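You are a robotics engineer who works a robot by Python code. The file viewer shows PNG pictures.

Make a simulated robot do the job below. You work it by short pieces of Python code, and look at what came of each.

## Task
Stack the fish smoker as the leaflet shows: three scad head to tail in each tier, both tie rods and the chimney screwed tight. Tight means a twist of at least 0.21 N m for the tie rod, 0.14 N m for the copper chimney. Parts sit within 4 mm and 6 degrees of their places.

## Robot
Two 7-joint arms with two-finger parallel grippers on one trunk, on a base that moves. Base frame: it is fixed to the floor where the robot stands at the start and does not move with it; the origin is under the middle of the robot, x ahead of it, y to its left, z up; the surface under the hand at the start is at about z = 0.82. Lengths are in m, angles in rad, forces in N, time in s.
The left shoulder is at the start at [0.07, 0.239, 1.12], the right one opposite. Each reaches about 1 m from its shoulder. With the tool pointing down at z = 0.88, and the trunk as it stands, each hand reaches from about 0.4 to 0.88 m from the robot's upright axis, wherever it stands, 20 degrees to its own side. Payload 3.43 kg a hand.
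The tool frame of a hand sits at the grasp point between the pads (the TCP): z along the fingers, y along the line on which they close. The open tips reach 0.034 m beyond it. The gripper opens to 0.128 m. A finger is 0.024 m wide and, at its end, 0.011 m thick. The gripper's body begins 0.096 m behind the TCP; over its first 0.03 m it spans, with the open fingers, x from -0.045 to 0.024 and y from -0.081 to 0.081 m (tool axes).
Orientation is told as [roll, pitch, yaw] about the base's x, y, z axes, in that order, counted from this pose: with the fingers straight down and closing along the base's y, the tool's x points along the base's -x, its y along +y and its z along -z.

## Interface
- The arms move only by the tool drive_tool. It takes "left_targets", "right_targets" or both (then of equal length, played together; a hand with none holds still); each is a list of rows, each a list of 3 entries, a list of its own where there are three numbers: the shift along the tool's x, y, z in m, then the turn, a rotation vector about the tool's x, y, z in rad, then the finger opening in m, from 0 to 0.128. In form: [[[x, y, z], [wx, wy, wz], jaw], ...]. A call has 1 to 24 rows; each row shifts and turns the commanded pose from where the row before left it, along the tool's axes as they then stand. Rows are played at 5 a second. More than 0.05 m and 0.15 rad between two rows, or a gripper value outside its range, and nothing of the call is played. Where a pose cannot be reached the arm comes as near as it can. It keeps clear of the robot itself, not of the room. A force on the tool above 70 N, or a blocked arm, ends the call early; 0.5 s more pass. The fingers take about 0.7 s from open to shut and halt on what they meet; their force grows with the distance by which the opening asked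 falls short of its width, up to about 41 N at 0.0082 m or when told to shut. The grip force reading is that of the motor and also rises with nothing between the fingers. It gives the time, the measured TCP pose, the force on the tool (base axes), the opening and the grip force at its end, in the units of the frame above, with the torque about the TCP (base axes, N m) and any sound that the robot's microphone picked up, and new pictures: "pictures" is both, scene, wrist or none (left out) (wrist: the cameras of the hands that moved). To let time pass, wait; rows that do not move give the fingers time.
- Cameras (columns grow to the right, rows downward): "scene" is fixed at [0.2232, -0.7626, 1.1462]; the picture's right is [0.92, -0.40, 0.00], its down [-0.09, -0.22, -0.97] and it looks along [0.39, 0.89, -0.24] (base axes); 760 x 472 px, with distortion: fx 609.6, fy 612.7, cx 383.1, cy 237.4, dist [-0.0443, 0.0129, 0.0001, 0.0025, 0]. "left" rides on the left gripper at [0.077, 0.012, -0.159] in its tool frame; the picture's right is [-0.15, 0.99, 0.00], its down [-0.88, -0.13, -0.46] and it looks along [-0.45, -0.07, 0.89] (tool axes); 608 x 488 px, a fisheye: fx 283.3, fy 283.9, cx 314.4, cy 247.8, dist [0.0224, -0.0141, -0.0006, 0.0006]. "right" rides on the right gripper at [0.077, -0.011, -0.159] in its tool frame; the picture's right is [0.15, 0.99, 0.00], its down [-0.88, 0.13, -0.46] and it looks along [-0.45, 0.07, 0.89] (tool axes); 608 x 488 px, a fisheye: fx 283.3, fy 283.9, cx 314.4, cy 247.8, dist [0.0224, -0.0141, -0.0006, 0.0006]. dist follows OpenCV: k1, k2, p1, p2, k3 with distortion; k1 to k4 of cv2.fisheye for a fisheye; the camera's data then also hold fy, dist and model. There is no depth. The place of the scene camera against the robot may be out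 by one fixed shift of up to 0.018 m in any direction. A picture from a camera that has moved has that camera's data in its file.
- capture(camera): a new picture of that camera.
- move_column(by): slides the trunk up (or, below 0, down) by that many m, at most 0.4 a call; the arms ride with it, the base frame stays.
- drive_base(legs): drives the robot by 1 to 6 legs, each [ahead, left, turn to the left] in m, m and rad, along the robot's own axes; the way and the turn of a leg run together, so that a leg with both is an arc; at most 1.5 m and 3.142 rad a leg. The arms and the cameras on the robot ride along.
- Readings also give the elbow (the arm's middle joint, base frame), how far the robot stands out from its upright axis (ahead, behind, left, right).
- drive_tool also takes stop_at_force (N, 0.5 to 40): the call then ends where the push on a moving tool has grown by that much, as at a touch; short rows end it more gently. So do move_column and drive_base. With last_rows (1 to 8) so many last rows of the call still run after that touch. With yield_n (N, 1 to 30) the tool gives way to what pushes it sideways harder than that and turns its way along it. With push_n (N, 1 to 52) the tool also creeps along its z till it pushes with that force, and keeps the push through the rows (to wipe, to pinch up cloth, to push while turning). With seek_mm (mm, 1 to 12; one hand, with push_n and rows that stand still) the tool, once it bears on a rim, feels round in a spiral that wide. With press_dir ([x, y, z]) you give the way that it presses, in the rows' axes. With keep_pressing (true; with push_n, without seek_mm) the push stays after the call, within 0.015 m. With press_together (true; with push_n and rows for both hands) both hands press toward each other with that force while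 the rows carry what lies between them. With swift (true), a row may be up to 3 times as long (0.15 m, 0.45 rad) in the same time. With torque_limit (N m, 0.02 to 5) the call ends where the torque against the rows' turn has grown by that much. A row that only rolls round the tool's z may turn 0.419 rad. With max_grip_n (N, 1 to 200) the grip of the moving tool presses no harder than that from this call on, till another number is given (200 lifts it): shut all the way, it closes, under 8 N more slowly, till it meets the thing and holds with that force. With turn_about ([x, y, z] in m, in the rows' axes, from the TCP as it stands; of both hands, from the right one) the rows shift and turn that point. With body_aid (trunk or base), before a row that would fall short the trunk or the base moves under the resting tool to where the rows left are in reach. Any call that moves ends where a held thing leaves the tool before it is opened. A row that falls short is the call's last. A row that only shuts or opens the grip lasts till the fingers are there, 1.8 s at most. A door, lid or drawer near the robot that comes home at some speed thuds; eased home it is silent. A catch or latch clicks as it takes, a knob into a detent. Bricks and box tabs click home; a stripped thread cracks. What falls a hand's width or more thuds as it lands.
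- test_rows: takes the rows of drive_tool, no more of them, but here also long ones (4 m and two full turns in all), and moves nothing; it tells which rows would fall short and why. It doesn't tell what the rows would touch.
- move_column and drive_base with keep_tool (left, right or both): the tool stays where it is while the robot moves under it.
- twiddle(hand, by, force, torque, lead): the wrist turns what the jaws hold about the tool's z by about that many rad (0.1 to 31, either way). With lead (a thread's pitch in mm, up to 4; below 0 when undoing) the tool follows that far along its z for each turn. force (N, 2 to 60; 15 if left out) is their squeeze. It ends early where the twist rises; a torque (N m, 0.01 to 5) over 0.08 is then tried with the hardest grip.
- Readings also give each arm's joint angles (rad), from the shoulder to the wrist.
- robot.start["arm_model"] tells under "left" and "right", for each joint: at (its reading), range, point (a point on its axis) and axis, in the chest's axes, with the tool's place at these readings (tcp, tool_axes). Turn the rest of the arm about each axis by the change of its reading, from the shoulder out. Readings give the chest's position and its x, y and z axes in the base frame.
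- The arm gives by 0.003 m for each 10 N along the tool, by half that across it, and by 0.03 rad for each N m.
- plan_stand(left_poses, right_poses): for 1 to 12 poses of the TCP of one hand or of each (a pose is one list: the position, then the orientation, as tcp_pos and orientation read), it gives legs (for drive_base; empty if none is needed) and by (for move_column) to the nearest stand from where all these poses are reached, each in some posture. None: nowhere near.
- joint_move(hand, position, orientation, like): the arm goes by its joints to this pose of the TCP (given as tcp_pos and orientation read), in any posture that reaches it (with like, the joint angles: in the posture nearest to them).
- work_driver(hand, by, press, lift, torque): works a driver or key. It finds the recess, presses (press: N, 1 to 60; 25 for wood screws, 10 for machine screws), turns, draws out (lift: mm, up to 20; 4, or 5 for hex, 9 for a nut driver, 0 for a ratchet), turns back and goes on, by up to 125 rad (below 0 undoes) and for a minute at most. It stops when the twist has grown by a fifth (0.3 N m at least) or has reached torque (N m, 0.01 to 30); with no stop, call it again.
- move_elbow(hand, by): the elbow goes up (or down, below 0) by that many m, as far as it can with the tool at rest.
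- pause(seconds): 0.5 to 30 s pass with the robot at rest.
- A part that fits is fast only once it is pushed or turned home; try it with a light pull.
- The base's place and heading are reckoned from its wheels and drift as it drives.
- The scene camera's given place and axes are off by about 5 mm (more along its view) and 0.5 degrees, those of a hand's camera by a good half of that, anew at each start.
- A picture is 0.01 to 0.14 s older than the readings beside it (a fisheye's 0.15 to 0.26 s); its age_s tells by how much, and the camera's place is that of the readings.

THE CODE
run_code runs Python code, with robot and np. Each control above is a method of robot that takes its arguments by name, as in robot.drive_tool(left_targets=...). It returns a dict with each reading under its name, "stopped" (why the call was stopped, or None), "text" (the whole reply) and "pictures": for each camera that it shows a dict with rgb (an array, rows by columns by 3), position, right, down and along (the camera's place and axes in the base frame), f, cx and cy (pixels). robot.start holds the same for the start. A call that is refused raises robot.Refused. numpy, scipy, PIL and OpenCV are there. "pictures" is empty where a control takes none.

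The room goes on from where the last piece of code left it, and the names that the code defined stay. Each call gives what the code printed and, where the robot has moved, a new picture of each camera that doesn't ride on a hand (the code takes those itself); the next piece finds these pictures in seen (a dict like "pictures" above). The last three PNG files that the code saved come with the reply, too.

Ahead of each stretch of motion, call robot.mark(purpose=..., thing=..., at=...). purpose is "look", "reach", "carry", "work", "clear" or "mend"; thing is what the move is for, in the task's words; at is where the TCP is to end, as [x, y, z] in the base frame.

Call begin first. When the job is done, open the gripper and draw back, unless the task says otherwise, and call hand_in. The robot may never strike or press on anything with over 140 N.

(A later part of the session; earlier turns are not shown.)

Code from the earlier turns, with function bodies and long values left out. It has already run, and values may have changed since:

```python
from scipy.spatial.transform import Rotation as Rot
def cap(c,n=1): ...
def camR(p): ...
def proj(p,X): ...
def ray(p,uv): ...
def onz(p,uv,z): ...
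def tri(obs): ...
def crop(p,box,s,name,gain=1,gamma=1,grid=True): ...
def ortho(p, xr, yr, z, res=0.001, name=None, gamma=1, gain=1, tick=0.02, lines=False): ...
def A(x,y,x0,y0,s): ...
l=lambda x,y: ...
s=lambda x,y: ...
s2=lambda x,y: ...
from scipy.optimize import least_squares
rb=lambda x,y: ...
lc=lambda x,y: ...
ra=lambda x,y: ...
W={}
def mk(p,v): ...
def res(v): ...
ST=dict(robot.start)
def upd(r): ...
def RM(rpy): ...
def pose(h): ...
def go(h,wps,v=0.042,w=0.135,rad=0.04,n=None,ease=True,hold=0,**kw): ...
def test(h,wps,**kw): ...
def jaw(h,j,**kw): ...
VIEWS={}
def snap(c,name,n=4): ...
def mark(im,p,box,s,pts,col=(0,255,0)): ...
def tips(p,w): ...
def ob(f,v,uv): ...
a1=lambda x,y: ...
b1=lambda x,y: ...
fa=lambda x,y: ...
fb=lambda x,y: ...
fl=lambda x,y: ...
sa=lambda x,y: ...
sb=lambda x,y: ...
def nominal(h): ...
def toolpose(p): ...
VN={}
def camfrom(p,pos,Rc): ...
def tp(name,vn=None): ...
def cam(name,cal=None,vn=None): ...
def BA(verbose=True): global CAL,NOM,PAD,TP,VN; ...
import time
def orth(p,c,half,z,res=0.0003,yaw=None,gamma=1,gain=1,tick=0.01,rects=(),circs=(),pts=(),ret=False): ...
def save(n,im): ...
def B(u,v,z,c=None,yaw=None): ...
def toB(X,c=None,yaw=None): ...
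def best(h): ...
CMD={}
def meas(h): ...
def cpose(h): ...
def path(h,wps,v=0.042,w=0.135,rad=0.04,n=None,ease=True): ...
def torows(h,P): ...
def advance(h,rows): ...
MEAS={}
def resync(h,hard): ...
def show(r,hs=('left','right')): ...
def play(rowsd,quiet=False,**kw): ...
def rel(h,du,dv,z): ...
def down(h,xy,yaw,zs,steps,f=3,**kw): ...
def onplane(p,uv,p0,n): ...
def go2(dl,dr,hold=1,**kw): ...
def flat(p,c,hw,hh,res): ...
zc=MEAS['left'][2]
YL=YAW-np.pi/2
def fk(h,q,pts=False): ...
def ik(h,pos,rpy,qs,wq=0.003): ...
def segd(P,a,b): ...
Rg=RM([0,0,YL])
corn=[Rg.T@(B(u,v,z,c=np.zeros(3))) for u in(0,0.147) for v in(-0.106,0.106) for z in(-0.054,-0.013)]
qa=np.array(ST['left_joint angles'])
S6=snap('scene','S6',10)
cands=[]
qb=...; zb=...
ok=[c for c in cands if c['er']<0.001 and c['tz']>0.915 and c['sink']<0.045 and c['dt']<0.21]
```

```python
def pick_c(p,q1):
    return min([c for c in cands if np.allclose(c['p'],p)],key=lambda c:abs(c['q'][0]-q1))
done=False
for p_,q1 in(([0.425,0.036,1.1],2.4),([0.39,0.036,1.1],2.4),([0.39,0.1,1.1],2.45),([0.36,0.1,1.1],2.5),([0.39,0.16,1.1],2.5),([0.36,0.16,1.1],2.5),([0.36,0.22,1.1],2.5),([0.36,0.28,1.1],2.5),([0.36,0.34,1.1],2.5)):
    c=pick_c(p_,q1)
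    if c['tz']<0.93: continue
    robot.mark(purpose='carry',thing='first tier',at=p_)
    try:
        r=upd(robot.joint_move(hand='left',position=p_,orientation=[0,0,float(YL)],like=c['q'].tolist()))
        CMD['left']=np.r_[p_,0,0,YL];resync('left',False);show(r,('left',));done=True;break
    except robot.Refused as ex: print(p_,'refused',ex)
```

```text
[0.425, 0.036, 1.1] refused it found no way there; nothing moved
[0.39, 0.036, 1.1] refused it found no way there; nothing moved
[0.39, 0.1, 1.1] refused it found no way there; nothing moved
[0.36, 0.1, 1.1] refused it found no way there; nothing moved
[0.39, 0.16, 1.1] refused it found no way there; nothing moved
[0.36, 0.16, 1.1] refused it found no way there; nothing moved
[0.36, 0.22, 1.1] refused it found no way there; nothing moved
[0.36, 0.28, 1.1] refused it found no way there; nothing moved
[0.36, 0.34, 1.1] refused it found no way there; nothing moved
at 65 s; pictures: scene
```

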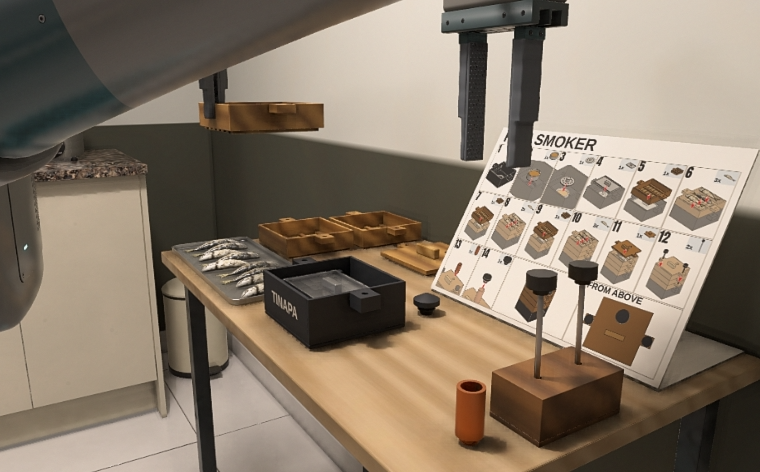

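```python
c2=[]
t0=time.time()
for bx in(0.28,0.34,0.40):
  for by in(0.25,0.33,0.41,0.49):
    for zb in (1.0,1.07,1.14):
      for q1 in (0.3,0.8,1.3,1.7):
        seed=np.array([q1,1.2,0.6-q1,2.2,2.2,-1.9,-0.2])
        qb,er2=ik('left',np.array([bx,by,zb]),[0,0,YL],seed,0.001)
        if er2>0.001 or qb[1]>1.5: continue
        tr_=[fk('left',qa+(qb-qa)*t) for t in np.linspace(0,1,15)];Pp=np.array([x[0] for x in tr_])
        Cn=np.array([[x[0]+x[1]@c_ for c_ in corn] for x in tr_])
        dt=np.linalg.norm(Pp-np.linspace(Pp[0],Pp[-1],15),axis=1).max()
        rot=max(np.degrees(np.linalg.norm(Rot.from_matrix(x[1]@Rg.T).as_rotvec())) for x in tr_)
        c2.append(dict(p=[bx,by,zb],q=qb,er=er2,dt=dt,ds=segd(Pp,Pp[0],Pp[-1]),sink=min(zb,1.138)-Pp[:,2].min(),tz=Cn[...,2].min(),rot=rot))
print(time.time()-t0)
for c in sorted(c2,key=lambda c:c['rot'])[:30]:print(c['p'],np.round(c['q'],2),'dt %.3f ds %.3f sink %.3f tz %.3f rot %.0f'%(c['dt'],c['ds'],c['sink'],c['tz'],c['rot']))
```

```text
7.183558940887451
[0.28, 0.49, 1.0] [-0.87  1.37  1.4   2.41  1.88 -2.01 -0.7 ] dt 0.042 ds 0.042 sink 0.000 tz 0.946 rot 4
[0.34, 0.49, 1.0] [-0.12  1.45  0.6   2.29  1.81 -2.01 -0.69] dt 0.063 ds 0.058 sink -0.000 tz 0.946 rot 8
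[0.4, 0.49, 1.0] [ 0.78  1.41 -0.34  2.15  1.73 -2.01 -0.72] dt 0.115 ds 0.095 sink 0.000 tz 0.946 rot 17
[0.4, 0.49, 1.0] [ 0.78  1.41 -0.34  2.15  1.73 -2.01 -0.72] dt 0.115 ds 0.095 sink 0.000 tz 0.946 rot 17
[0.34, 0.41, 1.0] [ 0.88  1.37 -0.36  2.43  1.9  -2.01 -0.36] dt 0.118 ds 0.094 sink 0.000 tz 0.946 rot 19
[0.34, 0.41, 1.0] [ 0.88  1.37 -0.36  2.43  1.9  -2.01 -0.36] dt 0.118 ds 0.094 sink 0.000 tz 0.946 rot 19
[0.4, 0.49, 1.0] [ 1.17  1.49 -0.8   2.15  1.76 -1.9  -0.74] dt 0.125 ds 0.102 sink -0.000 tz 0.946 rot 20
[0.34, 0.41, 1.0] [ 1.2   1.45 -0.75  2.43  1.9  -1.9  -0.41] dt 0.123 ds 0.098 sink -0.000 tz 0.946 rot 21
[0.4, 0.41, 1.0] [ 1.13  1.29 -0.67  2.28  1.8  -2.01 -0.43] dt 0.143 ds 0.118 sink 0.000 tz 0.945 rot 23
[0.4, 0.41, 1.0] [ 1.13  1.29 -0.67  2.28  1.8  -2.01 -0.43] dt 0.143 ds 0.118 sink 0.000 tz 0.945 rot 23
[0.4, 0.41, 1.0] [ 1.21  1.31 -0.77  2.28  1.8  -1.97 -0.44] dt 0.143 ds 0.118 sink -0.000 tz 0.944 rot 23
[0.34, 0.41, 1.0] [ 1.59  1.48 -1.17  2.43  1.9  -1.84 -0.43] dt 0.135 ds 0.106 sink -0.000 tz 0.946 rot 24
[0.34, 0.41, 1.07] [ 1.67  1.4  -1.02  2.34  2.07 -2.01 -0.36] dt 0.134 ds 0.078 sink 0.003 tz 1.001 rot 25
[0.34, 0.41, 1.07] [ 1.67  1.4  -1.02  2.34  2.07 -2.01 -0.36] dt 0.134 ds 0.078 sink 0.003 tz 1.001 rot 25
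[0.34, 0.41, 1.07] [ 1.67  1.4  -1.02  2.34  2.07 -2.01 -0.36] dt 0.134 ds 0.078 sink 0.003 tz 1.001 rot 25
[0.34, 0.41, 1.07] [ 1.71  1.4  -1.07  2.34  2.07 -2.   -0.37] dt 0.135 ds 0.079 sink 0.004 tz 1.000 rot 25
[0.4, 0.49, 1.07] [ 1.87  1.45 -1.34  2.07  1.88 -2.01 -0.72] dt 0.146 ds 0.096 sink 0.005 tz 1.000 rot 25
[0.4, 0.49, 1.07] [ 1.87  1.45 -1.34  2.07  1.88 -2.01 -0.72] dt 0.146 ds 0.096 sink 0.005 tz 1.000 rot 25
[0.4, 0.49, 1.07] [ 1.87  1.45 -1.34  2.07  1.88 -2.01 -0.72] dt 0.146 ds 0.096 sink 0.005 tz 1.000 rot 25
[0.4, 0.41, 1.0] [ 1.57  1.37 -1.19  2.28  1.82 -1.85 -0.47] dt 0.148 ds 0.122 sink -0.000 tz 0.940 rot 25
[0.4, 0.49, 1.07] [ 1.87  1.45 -1.34  2.07  1.88 -2.01 -0.72] dt 0.146 ds 0.096 sink 0.005 tz 1.000 rot 25
[0.4, 0.41, 1.07] [ 1.68  1.3  -1.1   2.2   1.96 -2.01 -0.43] dt 0.150 ds 0.101 sink 0.009 tz 0.991 rot 27
[0.4, 0.41, 1.07] [ 1.68  1.3  -1.1   2.2   1.96 -2.01 -0.43] dt 0.150 ds 0.101 sink 0.009 tz 0.991 rot 27
[0.4, 0.41, 1.07] [ 1.68  1.3  -1.1   2.2   1.96 -2.01 -0.43] dt 0.150 ds 0.101 sink 0.009 tz 0.991 rot 27
[0.4, 0.41, 1.07] [ 1.69  1.3  -1.11  2.2   1.96 -2.   -0.43] dt 0.150 ds 0.101 sink 0.009 tz 0.991 rot 27
[0.4, 0.33, 1.0] [ 1.3   1.1  -0.82  2.36  1.85 -2.01 -0.14] dt 0.165 ds 0.148 sink 0.002 tz 0.926 rot 28
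[0.4, 0.33, 1.0] [ 1.3   1.1  -0.82  2.36  1.85 -2.01 -0.14] dt 0.165 ds 0.148 sink 0.002 tz 0.926 rot 28
[0.4, 0.33, 1.0] [ 1.3   1.1  -0.82  2.36  1.85 -2.01 -0.14] dt 0.165 ds 0.148 sink 0.002 tz 0.926 rot 28
[0.34, 0.33, 1.07] [ 1.59  1.15 -0.87  2.43  2.16 -2.01 -0.  ] dt 0.146 ds 0.097 sink 0.010 tz 0.976 rot 29
[0.34, 0.33, 1.07] [ 1.59  1.15 -0.87  2.43  2.16 -2.01 -0.  ] dt 0.146 ds 0.097 sink 0.010 tz 0.976 rot 29
at 65 s; pictures: none, as the robot has not moved
```

```python
for p_,q1 in(([0.4,0.33,1.0],1.6),([0.4,0.41,1.07],1.7),([0.4,0.41,1.0],1.57),([0.34,0.41,1.0],1.2),([0.4,0.49,1.0],1.17),([0.4,0.49,1.0],0.8),([0.34,0.49,1.0],-0.1),([0.28,0.49,1.0],-0.8)):
    c=min([c for c in c2 if np.allclose(c['p'],p_)],key=lambda c:abs(c['q'][0]-q1))
    if c['tz']<0.915: print('skip',p_,c['tz']);continue
    robot.mark(purpose='carry',thing='first tier',at=p_)
    try:
        r=upd(robot.joint_move(hand='left',position=p_,orientation=[0,0,float(YL)],like=c['q'].tolist()))
        CMD['left']=np.r_[p_,0,0,YL];resync('left',False);show(r,('left',));done=True;break
    except robot.Refused as ex: print(p_,'refused',ex)
if done: test('left',[(B(-0.0722,0,0.99),YL,0.0),(B(-0.0722,0,0.94),YL,0.0)])
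```

```text
[0.4, 0.33, 1.0] refused it found no way there; nothing moved
[0.4, 0.41, 1.07] refused it found no way there; nothing moved
[0.4, 0.41, 1.0] refused it found no way there; nothing moved
[0.34, 0.41, 1.0] refused it found no way there; nothing moved
[0.4, 0.49, 1.0] refused it found no way there; nothing moved
[0.4, 0.49, 1.0] refused it found no way there; nothing moved
t 68.2 stopped None
  left [ 0.3413  0.4908  1.0004 -0.0026  0.0003 -1.4163] F [0.5, -0.2, -2.5] T [0.0, 0.11, -0.01] w 0.004 41.0 q [-0.129, 1.449, 0.616, 2.295, 1.812, -2.012, -0.686]
left hand would fall short: row 5, 6 (row 5: joint 1, 2 at its end (1 is at the shoulder); short by 0.033 m and 0.0 rad; another posture of the arm reaches the last pose; with body_aid the robot looks for a place from which the rows are in reach)
at 68 s; pictures: scene
```

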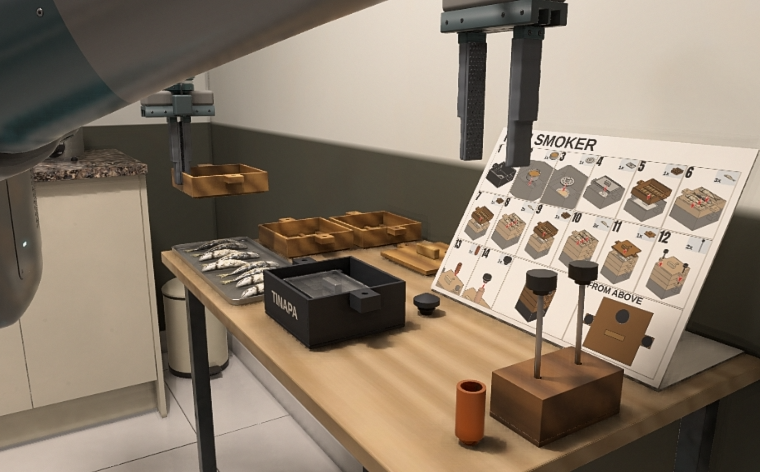

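```python
qa=np.array(ST['left_joint angles']);c3=[]
for p_ in([0.425,0.036,1.0],[0.425,0.036,0.98],[0.42,0.12,1.0],[0.41,0.2,1.0],[0.40,0.28,1.0],[0.38,0.35,1.0],[0.36,0.42,1.0]):
    for q1 in (1.2,1.5,1.8):
        qb,er2=ik('left',np.array(p_),[0,0,YL],np.array([q1,0.9,0.4-q1,2.3,1.85,-1.9,-0.1]),0.001)
        tr_=[fk('left',qa+(qb-qa)*t) for t in np.linspace(0,1,15)];Pp=np.array([x[0] for x in tr_])
        Cn=np.array([[x[0]+x[1]@c_ for c_ in corn] for x in tr_])
        c=dict(p=p_,q=qb,er=er2,dt=np.linalg.norm(Pp-np.linspace(Pp[0],Pp[-1],15),axis=1).max(),sink=min(p_[2],1.0)-Pp[:,2].min(),tz=Cn[...,2].min(),rot=max(np.degrees(np.linalg.norm(Rot.from_matrix(x[1]@Rg.T).as_rotvec())) for x in tr_))
        c3.append(c);print(c['p'],np.round(c['q'],2),'er %.4f dt %.3f sink %.3f tz %.3f rot %.0f'%(c['er'],c['dt'],c['sink'],c['tz'],c['rot']))
for via in([0.42,0.45,0.99],[0.48,0.42,0.99],[0.40,0.40,0.96]):
    print(via);test('left',[(via,YL,0.0),(B(-0.0722,0,0.99),YL,0.0),(B(-0.0722,0,0.94),YL,0.0)])
```

```text
[0.425, 0.036, 1.0] [ 1.46  0.29 -1.09  2.17  1.73 -2.    0.46] er 0.0000 dt 0.089 sink 0.074 tz 0.810 rot 27
[0.425, 0.036, 1.0] [ 1.59  0.35 -1.25  2.17  1.77 -1.83  0.43] er 0.0000 dt 0.080 sink 0.065 tz 0.820 rot 27
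[0.425, 0.036, 1.0] [ 1.74  0.38 -1.42  2.17  1.82 -1.66  0.39] er 0.0000 dt 0.074 sink 0.057 tz 0.830 rot 28
[0.425, 0.036, 0.98] [ 1.41  0.3  -1.11  2.18  1.69 -2.    0.46] er 0.0000 dt 0.089 sink 0.063 tz 0.801 rot 26
[0.425, 0.036, 0.98] [ 1.55  0.35 -1.26  2.18  1.73 -1.83  0.43] er 0.0000 dt 0.080 sink 0.053 tz 0.812 rot 27
[0.425, 0.036, 0.98] [ 1.7   0.38 -1.43  2.18  1.78 -1.65  0.4 ] er 0.0000 dt 0.073 sink 0.044 tz 0.822 rot 28
[0.42, 0.12, 1.0] [ 1.43  0.5  -1.03  2.28  1.8  -2.01  0.38] er 0.0000 dt 0.069 sink 0.062 tz 0.834 rot 21
[0.42, 0.12, 1.0] [ 1.57  0.56 -1.2   2.28  1.82 -1.85  0.34] er 0.0000 dt 0.062 sink 0.054 tz 0.843 rot 22
[0.42, 0.12, 1.0] [ 1.74  0.6  -1.4   2.28  1.85 -1.68  0.29] er 0.0000 dt 0.060 sink 0.048 tz 0.850 rot 23
[0.41, 0.2, 1.0] [ 1.4   0.72 -0.96  2.37  1.85 -2.01  0.25] er 0.0000 dt 0.051 sink 0.048 tz 0.859 rot 16
[0.41, 0.2, 1.0] [ 1.54  0.78 -1.14  2.37  1.86 -1.87  0.2 ] er 0.0000 dt 0.047 sink 0.043 tz 0.866 rot 16
[0.41, 0.2, 1.0] [ 1.73  0.83 -1.38  2.37  1.87 -1.7   0.15] er 0.0000 dt 0.050 sink 0.039 tz 0.871 rot 17
[0.4, 0.28, 1.0] [ 1.34  0.96 -0.88  2.39  1.87 -2.01  0.04] er 0.0000 dt 0.035 sink 0.033 tz 0.887 rot 11
[0.4, 0.28, 1.0] [ 1.5   1.02 -1.08  2.39  1.87 -1.89 -0.  ] er 0.0000 dt 0.033 sink 0.030 tz 0.891 rot 11
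[0.4, 0.28, 1.0] [ 1.73  1.06 -1.37  2.39  1.88 -1.74 -0.05] er 0.0000 dt 0.040 sink 0.029 tz 0.894 rot 11
[0.38, 0.35, 1.0] [ 1.23  1.17 -0.74  2.4   1.87 -2.01 -0.17] er 0.0000 dt 0.020 sink 0.019 tz 0.914 rot 6
[0.38, 0.35, 1.0] [ 1.47  1.24 -1.05  2.4   1.88 -1.88 -0.22] er 0.0000 dt 0.021 sink 0.017 tz 0.917 rot 6
[0.38, 0.35, 1.0] [ 1.75  1.27 -1.37  2.4   1.88 -1.77 -0.25] er 0.0000 dt 0.029 sink 0.016 tz 0.917 rot 6
[0.36, 0.42, 1.0] [ 1.17  1.43 -0.73  2.37  1.85 -1.91 -0.45] er 0.0000 dt 0.009 sink 0.003 tz 0.940 rot 2
[0.36, 0.42, 1.0] [ 1.47  1.46 -1.07  2.37  1.86 -1.86 -0.47] er 0.0000 dt 0.014 sink 0.003 tz 0.941 rot 2
[0.36, 0.42, 1.0] [ 1.77  1.47 -1.39  2.37  1.86 -1.82 -0.48] er 0.0000 dt 0.019 sink 0.002 tz 0.941 rot 3
[0.42, 0.45, 0.99]
left hand would fall short: row 5, 6 (row 5: joint 1, 2 at its end (1 is at the shoulder); short by 0.025 m and 0.0 rad; another posture of the arm reaches the last pose; with body_aid the robot looks for a place from which the rows are in reach)
[0.48, 0.42, 0.99]
left hand would fall short: row 5, 6 (row 5: joint 1, 2 at its end (1 is at the shoulder); short by 0.021 m and 0.0 rad; another posture of the arm reaches the last pose; with body_aid the robot looks for a place from which the rows are in reach)
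[0.4, 0.4, 0.96]
left hand would fall short: row 5, 6 (row 5: joint 1, 2 at its end (1 is at the shoulder); short by 0.029 m and 0.0 rad; another posture of the arm reaches the last pose; with body_aid the robot looks for a place from which the rows are in reach)
at 68 s; pictures: scene
```

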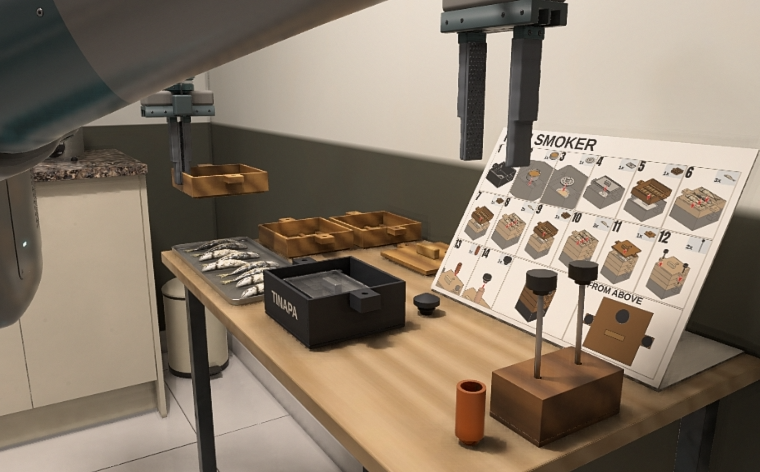

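```python
p_=[0.38,0.35,1.0];qb,_=ik('left',np.array(p_),[0,0,YL],np.array([1.62,1.26,-1.22,2.4,1.88,-1.82,-0.24]),0.001)
robot.mark(purpose='carry',thing='first tier',at=B(-0.0722,0.0005,0.938).tolist())
r=upd(robot.joint_move(hand='left',position=p_,orientation=[0,0,float(YL)],like=qb.tolist()))
CMD['left']=np.r_[p_,0,0,YL];resync('left',False);show(r,('left',))
def reach(h,wps):
    rows=torows(h,path(h,wps,ease=False,v=0.1,w=0.3));t=robot.test_rows(**{h+'_targets':rows})['text']
    assert t.startswith('every row'),t
wp=[(B(-0.0722,0.0005,0.98),YL,None),(B(-0.0722,0.0005,0.955),YL,None)]
reach('left',wp)
r=go('left',wp,rad=0.02,hold=1)
L5=snap('left','L5');R18=snap('right','R18');S5=snap('scene','S5')
crop(L5,(240,0,608,320),4,'a.png',gamma=0.7)
crop(R18,(400,90,590,260),6,'b.png',gamma=0.7)
crop(S5,(250,200,420,360),7,'c.png',gamma=0.6)
```

```text
t 73.8 stopped None
  left [ 0.3798  0.3502  1.0003  0.0019  0.0002 -1.414 ] F [-0.5, -0.8, -1.8] T [-0.04, 0.09, 0.02] w 0.004 41.1 q [1.564, 1.262, -1.162, 2.423, 1.873, -1.833, -0.215]
t 77.0 stopped None
  left [ 0.4234  0.0361  0.9563 -0.0019 -0.0004 -1.4137] F [0.2, 1.1, -1.0] T [-0.01, 0.11, -0.03] w 0.004 41.3 q [1.639, 0.377, -1.414, 2.208, 1.73, -1.677, 0.429]
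  | left joints allow a turn about the tool's z of: [3.316, -2.618]
at 77 s; pictures: scene, a.png, b.png, c.png
```

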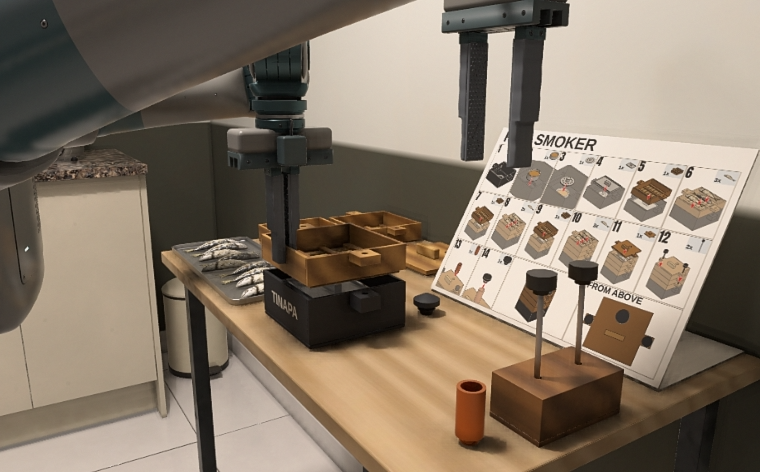

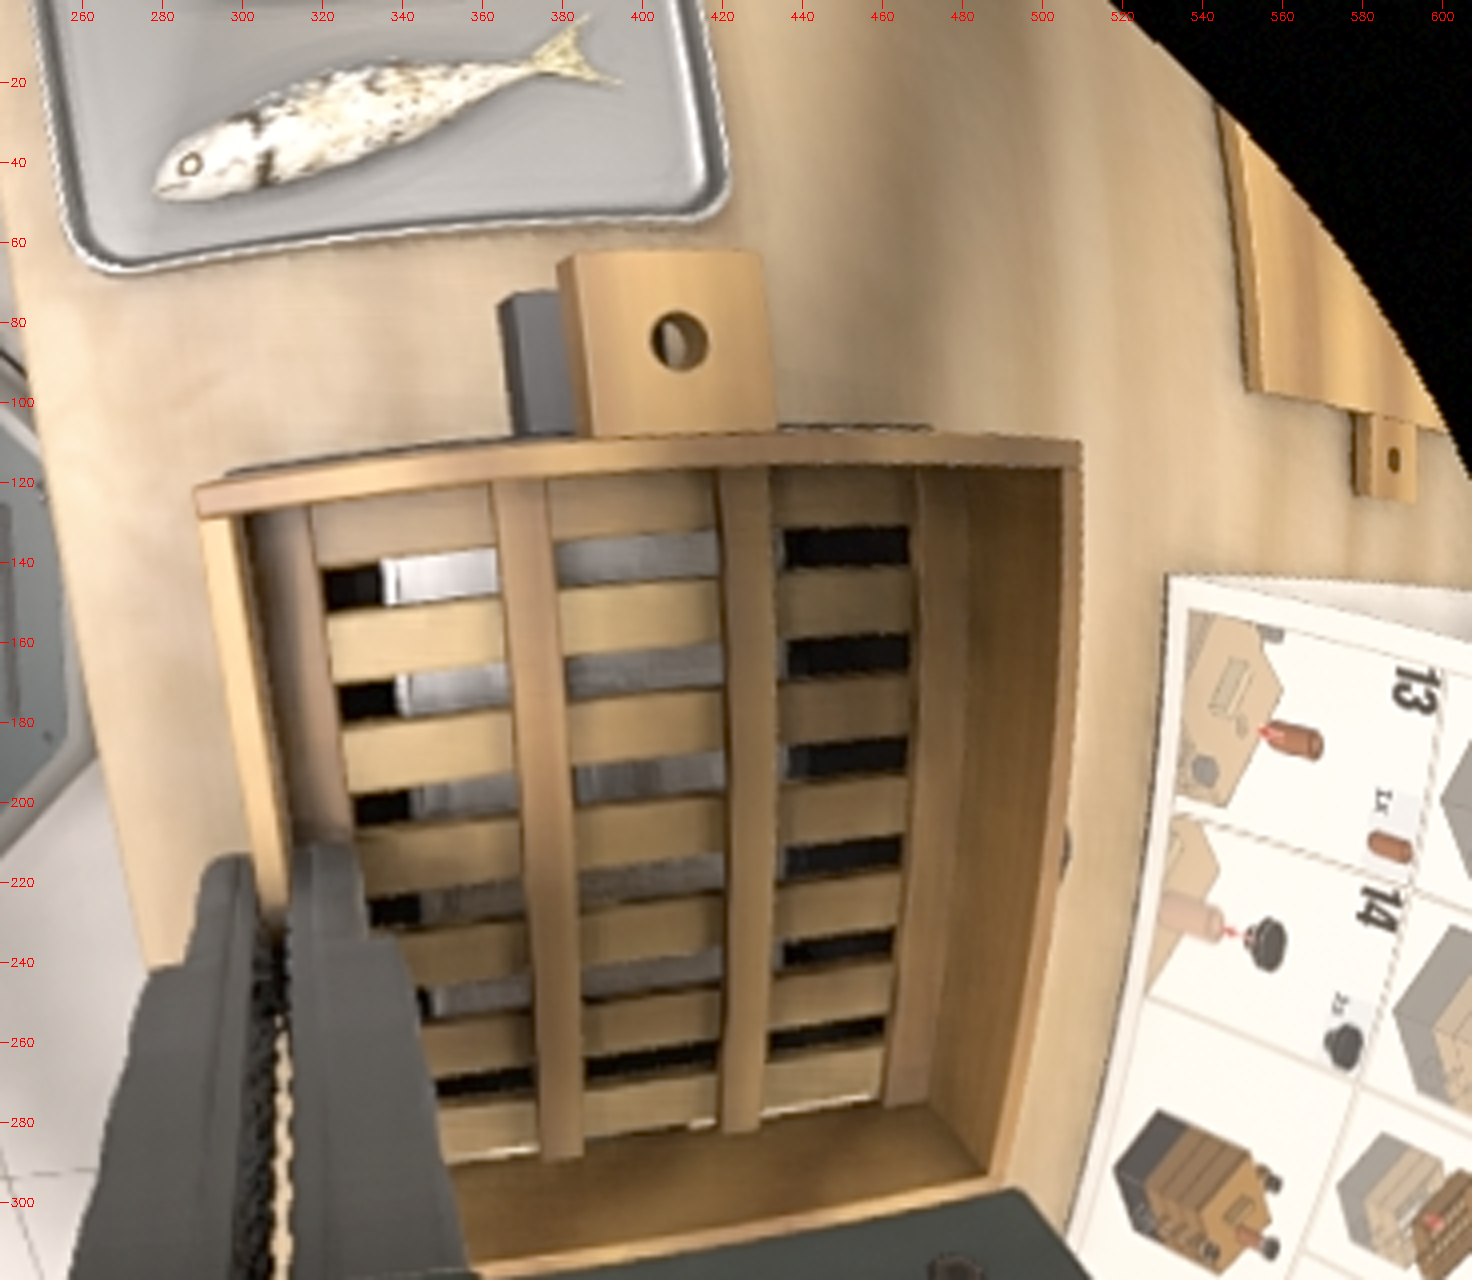

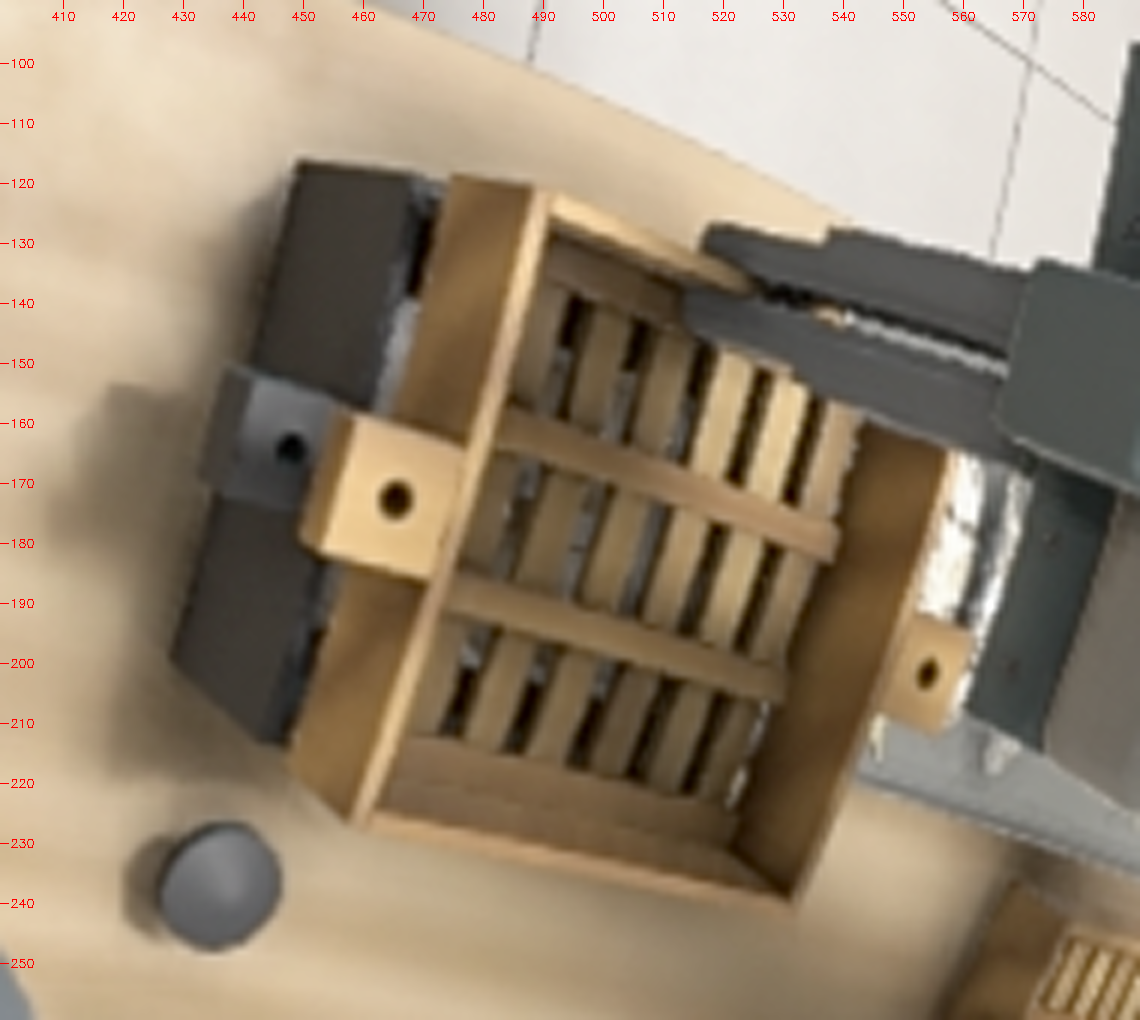

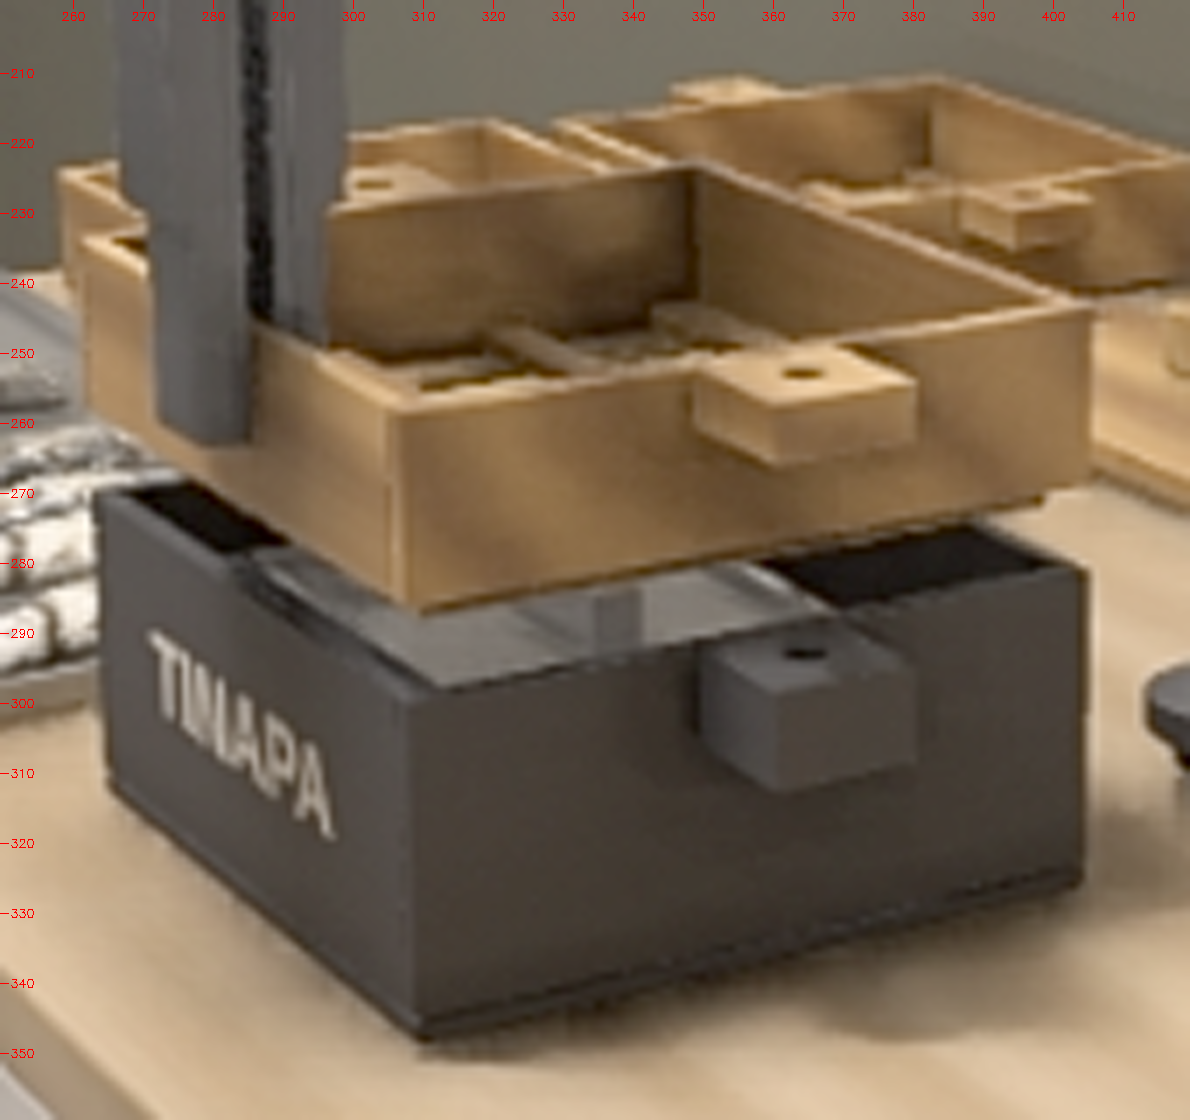

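```python
qa_=lambda x,y:A(x,y,240,0,4);qb_=lambda x,y:A(x,y,400,90,6);qc_=lambda x,y:A(x,y,250,200,7)
def regis(name,obs):
    """refine one view's pose on known points"""
    def f(n):
        c=cam(name,vn={name:n});return np.r_[np.concatenate([(proj(c,X)-uv)/0.3 for X,uv in obs]),n[:3]/0.0005,n[3:]/0.001]
    o=least_squares(f,np.zeros(6),x_scale=0.001);VN[name]=o.x;print(name,'reg',o.x,np.round(o.fun[:-6]*0.3,1))
regis('R18',[(W['holeR'],qb_(290,450)),(W['nearR'],qb_(413,174)),(W['farR'],qb_(258,741))])
Lc,Rc_,Sc=cam('L5'),cam('R18'),cam('S5')
Q={'holeL':[(Lc,qa_(680,341)),(Rc_,qb_(928,675)),(Sc,qc_(372,185))],'holeR':[(Rc_,qb_(396,499)),(Sc,qc_(801,373))],
'nearL':[(Lc,qa_(192,485)),(Sc,qc_(82,236))],'farL':[(Lc,qa_(1082,441)),(Rc_,qb_(795,914)),(Sc,qc_(700,160))],'nearR':[(Rc_,qb_(536,187)),(Sc,qc_(404,413))],'farR':[(Rc_,qb_(349,827)),(Sc,qc_(1094,304))]}
for k,o in Q.items():
    X,e=tri(o);print(k,toB(X),e)
print('box in scene',toB(onz(Sc,qc_(801,654),0.8879)))
zt=0.8599+MEAS['left'][2]-zc;print(zt)
save('a.png',np.hstack([orth(Lc,B(0,0.08,0),(0.085,0.035),z,0.00015,gamma=0.7,rects=[(-.0742,.0742,-.1565,-.0035),(-.015,.015,-.0035,.0255)],pts=[(0,.0115)]) for z in (zt,0.8879)]))
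```

```text
R18 reg [ 0.0004 -0.0002  0.0001 -0.0001 -0.0004 -0.0002] [-0.1 -0.1  0.  -0.1 -0.1  0.4]
holeL [-0.0009  0.0917  0.9421] [array([ 0.2, -0.7]), array([-0.4, -0.3]), array([-0. , -0.4])]
holeR [-0.0009 -0.0916  0.9424] [array([ 0., -0.]), array([0., 0.])]
nearL [-0.0749  0.0767  0.9425] [array([1.3, 0.3]), array([-0.5, -0. ])]
farL [0.0728 0.0769 0.9418] [array([-0.2, -0.1]), array([-0.2,  0.1]), array([-0.1, -0.1])]
nearR [-0.0748 -0.077   0.9424] [array([-0.3,  0.2]), array([-0.4, -0.2])]
farR [ 0.0742 -0.0771  0.9422] [array([-0.,  0.]), array([-0., -0.])]
box in scene [-0.0003 -0.0905  0.8879]
0.9426272993656413
at 77 s; pictures: a.png
```

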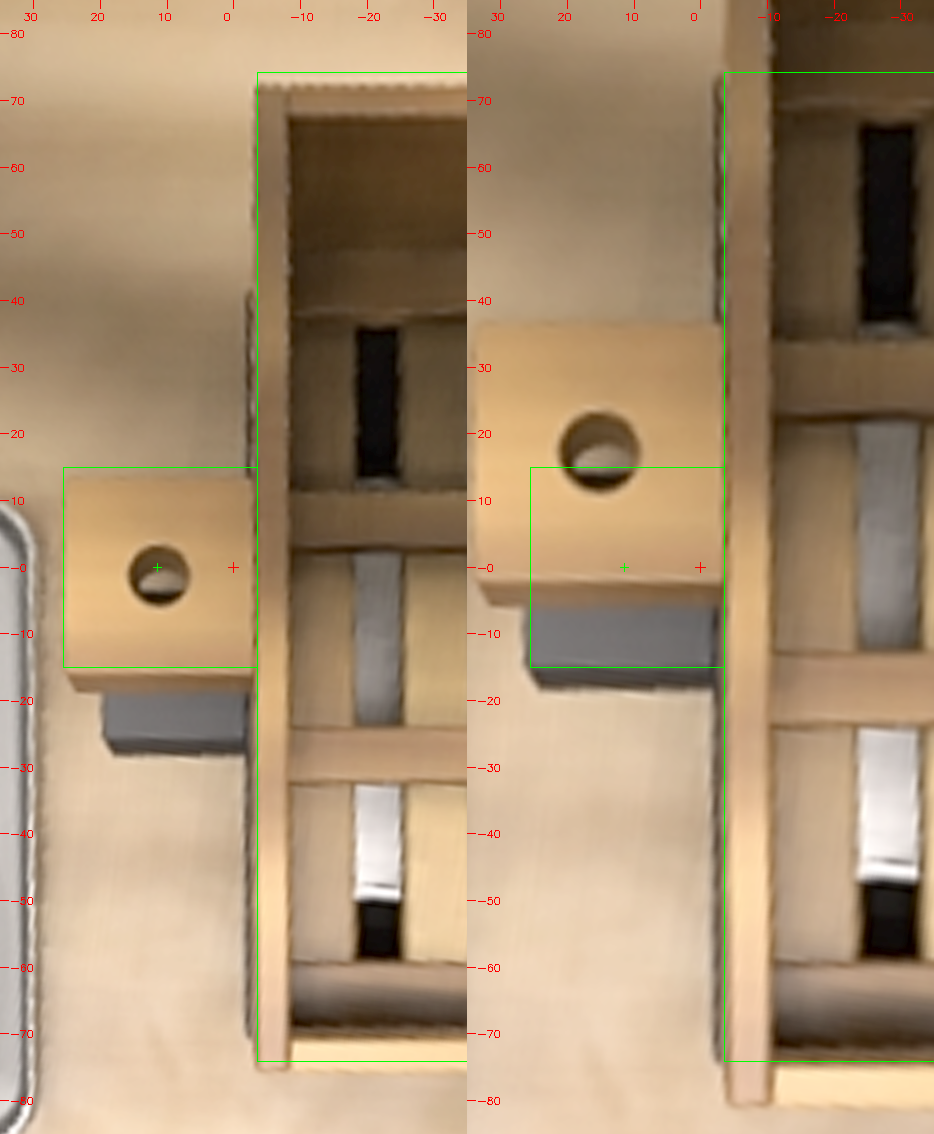

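```python
robot.mark(purpose='carry',thing='first tier',at=B(-0.0722,0.0005,0.938).tolist())
r=down('left',rel('left',0.0009,0.0005,0),CMD['left'][5],[0.946,0.933],[0.003,0.002])
print('rim',0.8599+MEAS['left'][2]-zc)
L6=snap('left','L6');R19=snap('right','R19');S7=snap('scene','S7')
crop(R19,(400,90,590,260),6,'b.png',gamma=0.7)
crop(S7,(250,200,420,360),7,'c.png',gamma=0.6)
```

```text
t 79.1 stopped stopped in row 8 (left hand): the force on the tool changed by as much as was asked; the commanded pose now lies on the row's line, as far along as the tool got
  left [ 0.4249  0.0381  0.9408 -0.0023 -0.0017 -1.416 ] F [-0.5, -0.1, -1.8] T [-0.03, 0.11, -0.06] w 0.004 40.8 q [1.614, 0.382, -1.431, 2.215, 1.695, -1.669, 0.424]
  | left joints allow a turn about the tool's z of: [3.316, -2.618]
  | stopped in row 8 (left hand): the force on the tool changed by as much as was asked; the commanded pose now lies on the row's line, as far along as the tool got
rim 0.9271482418465722
at 79 s; pictures: scene, b.png, c.png
```

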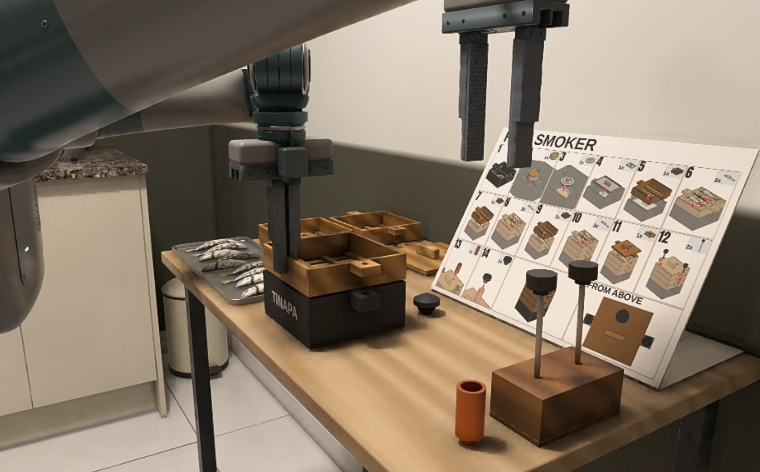

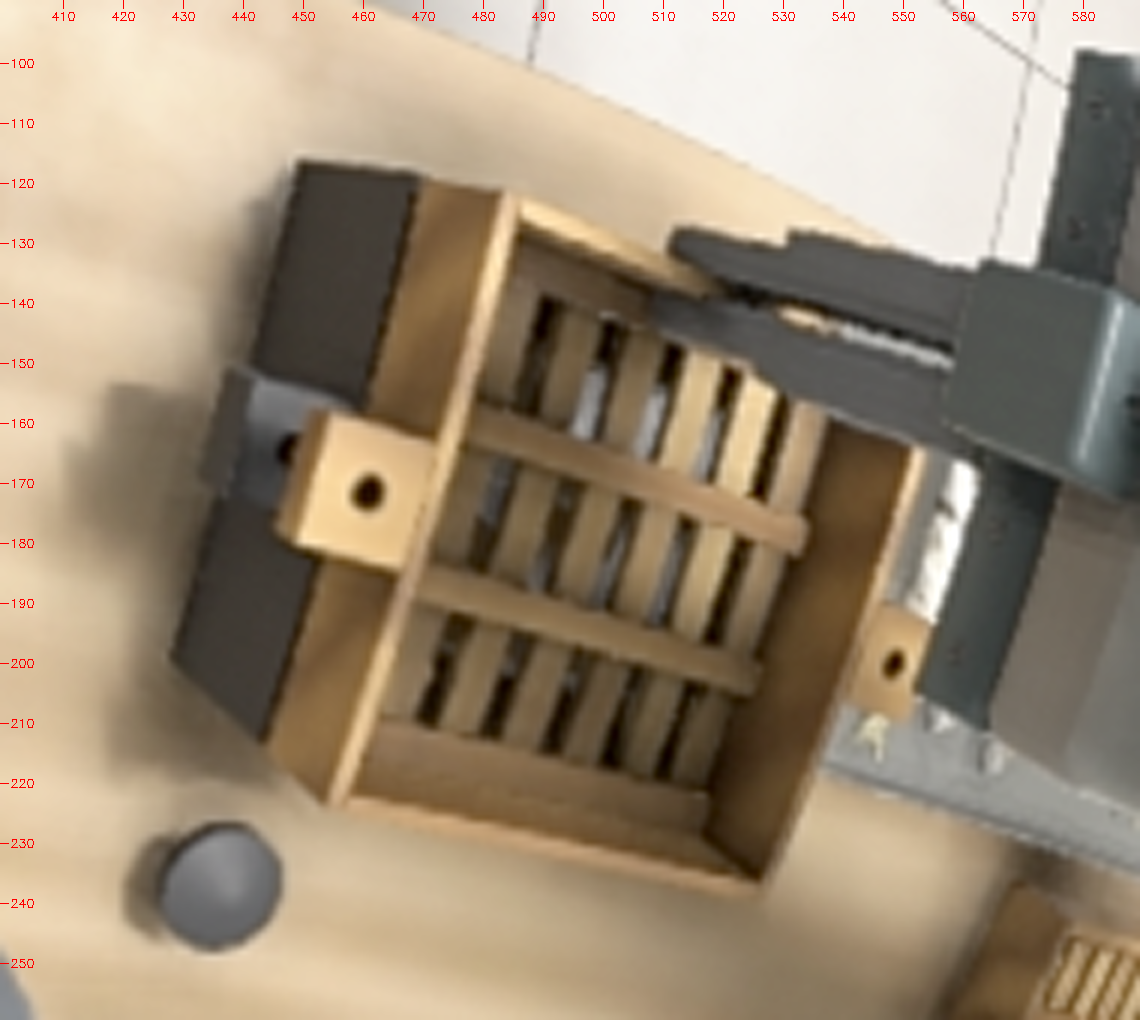

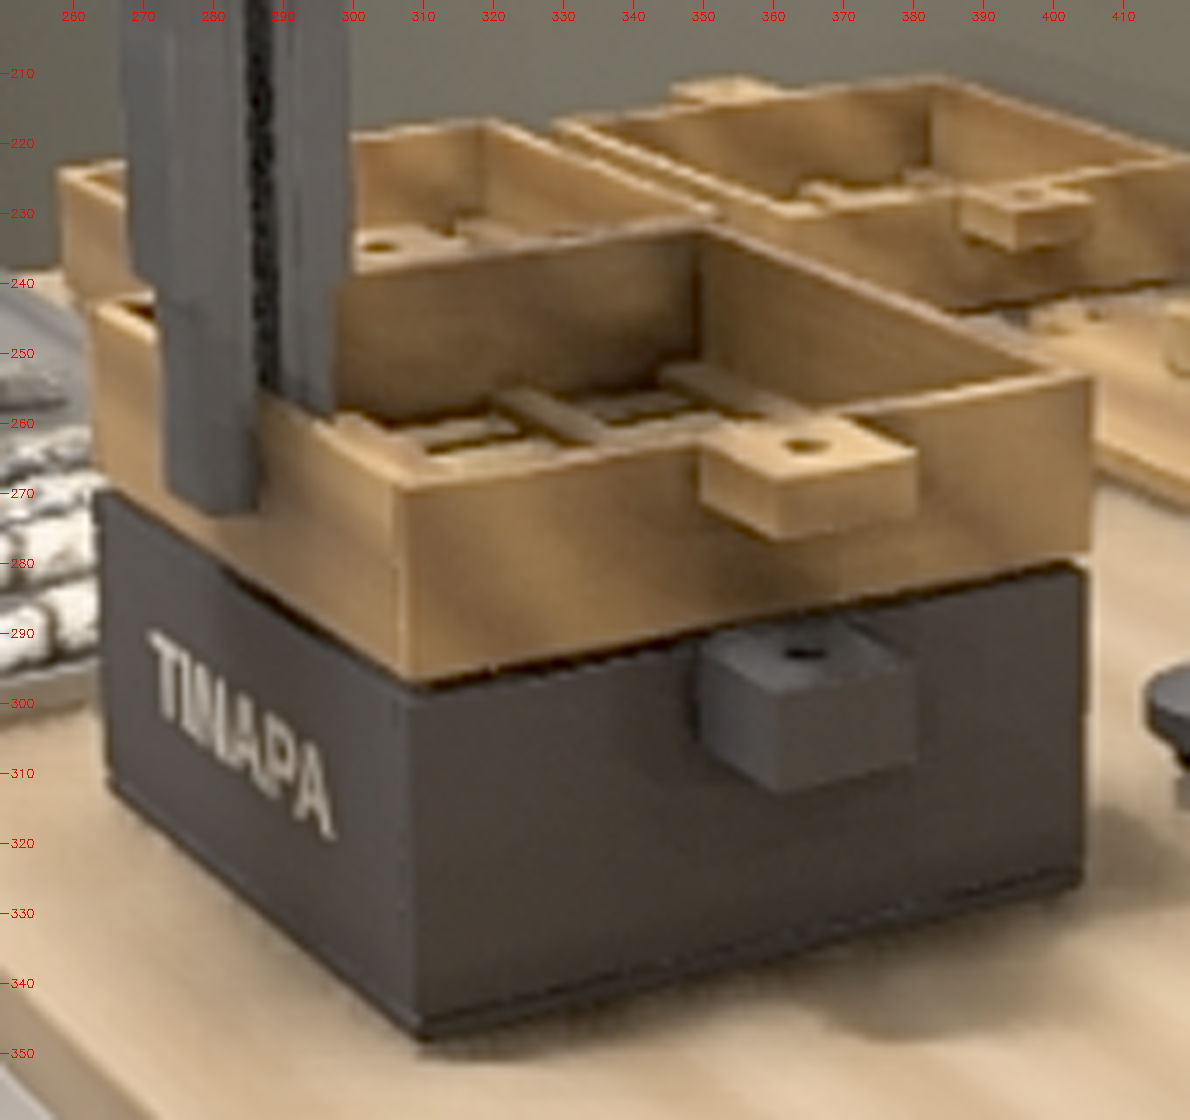

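```python
regis('R19',[(W['holeR'],qb_(290,450)),(W['nearR'],qb_(413,174))]) 
VN['R19']=VN['R18']+np.r_[TP.get('R18',toolpose(VIEWS['R18']))[0]-toolpose(VIEWS['R19'])[0],Rot.from_matrix(toolpose(VIEWS['R18'])[1]@toolpose(VIEWS['R19'])[1].T).as_rotvec()]
RPARK=cam('R18')
Lc,Rc_,Sc=cam('L6'),cam('R19'),cam('S7')
Q={'holeL':[(Lc,qa_(680,341)),(Rc_,qb_(894,663)),(Sc,qc_(381,246))],'holeR':[(Rc_,qb_(369,493)),(Sc,qc_(802,445))],
'nearR':[(Rc_,qb_(505,192)),(Sc,qc_(407,490))],'farR':[(Rc_,qb_(325,807)),(Sc,qc_(1095,374))]}
for k,o in Q.items():
    X,e=tri(o);print(k,toB(X),e)
zt=0.8599+MEAS['left'][2]-zc
save('a.png',np.hstack([orth(Lc,B(0,0.08,0),(0.085,0.035),z,0.00015,gamma=0.7,rects=[(-.0742,.0742,-.1565,-.0035),(-.015,.015,-.0035,.0255)],pts=[(0,.0115)]) for z in (zt,0.8879)]))
print(toB(MEAS['left'][:3]),toB(CMD['left'][:3]))
```

```text
R19 reg [ 0.0001 -0.0002 -0.0001 -0.0002 -0.0001 -0.0001] [-0.2  0.1  0.  -0. ]
holeL [0.001  0.0929 0.9277] [array([ 0.6, -0.3]), array([-0.3, -0.2]), array([-0.3, -0.2])]
holeR [ 0.0007 -0.0899  0.928 ] [array([ 0.2, -0.2]), array([0.3, 0.1])]
nearR [-0.0732 -0.0747  0.9272] [array([-0.2,  0.1]), array([-0.2, -0.1])]
farR [ 0.0753 -0.0761  0.9277] [array([-0.1,  0.1]), array([-0.1, -0. ])]
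[-0.0716  0.0019  0.9408] [-0.0716  0.0019  0.9408]
at 79 s; pictures: a.png
```

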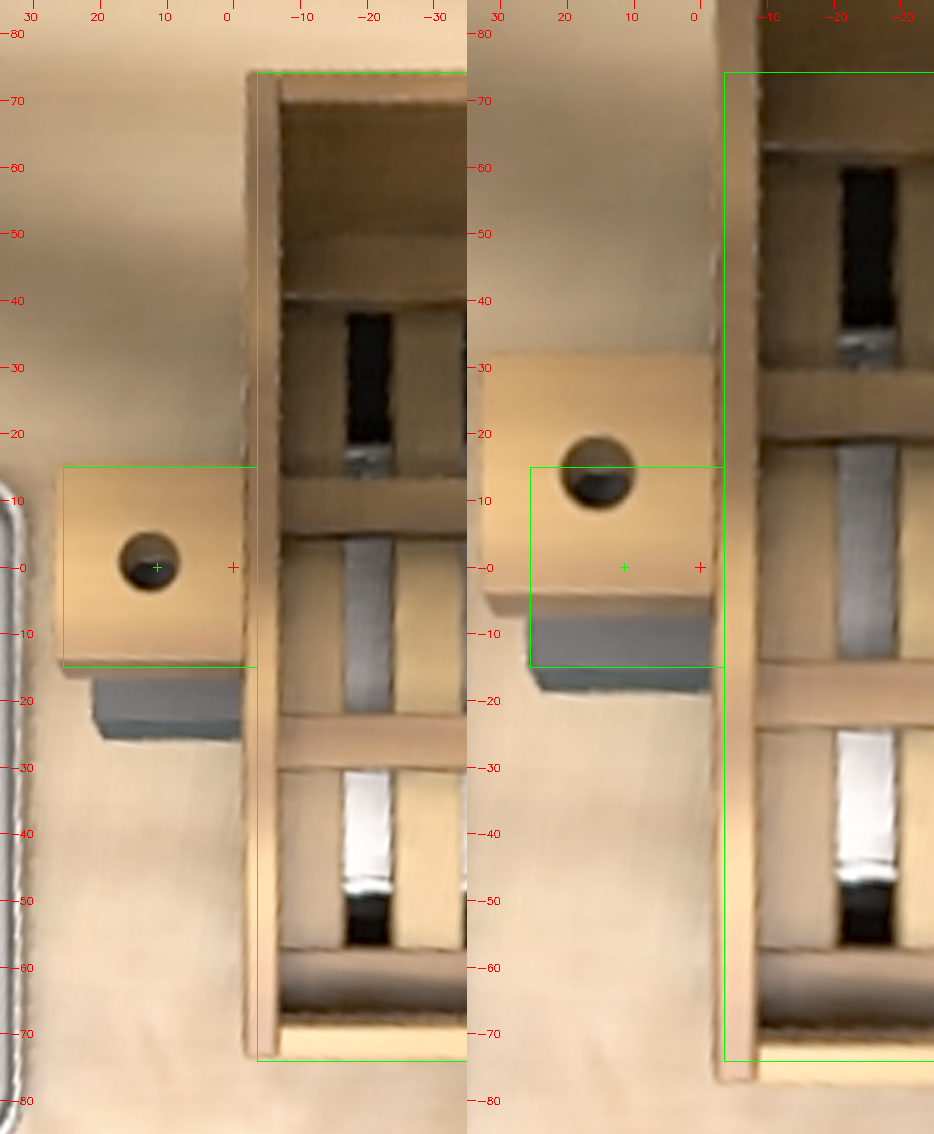

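```python
p=rel('left',-0.0007,-0.0012,0.941)
P=[np.r_[p,CMD['left'][3:],0]]*2+[np.r_[p[:2],z,CMD['left'][3:],0] for z in np.arange(0.9395,0.932,-0.0015)]
r=play({'left':torows('left',P)},stop_at_force=4)
print('rim',0.8599+MEAS['left'][2]-zc,toB(MEAS['left'][:3]))
S7=snap('scene','S7')
crop(S7,(250,200,420,360),7,'c.png',gamma=0.6)
```

```text
t 81.2 stopped stopped in row 7 (left hand): the force on the tool changed by as much as was asked; the commanded pose now lies on the row's line, as far along as the tool got
  left [ 0.4251  0.0357  0.9382  0.0018 -0.0007 -1.4153] F [-0.3, 0.5, 0.3] T [-0.08, 0.07, 0.03] w 0.004 41.3 q [1.611, 0.377, -1.436, 2.215, 1.686, -1.667, 0.431]
  | left joints allow a turn about the tool's z of: [3.316, -2.618]
  | stopped in row 7 (left hand): the force on the tool changed by as much as was asked; the commanded pose now lies on the row's line, as far along as the tool got
rim 0.9245698262084818 [-0.0718 -0.0004  0.9382]
at 81 s; pictures: scene, c.png
```

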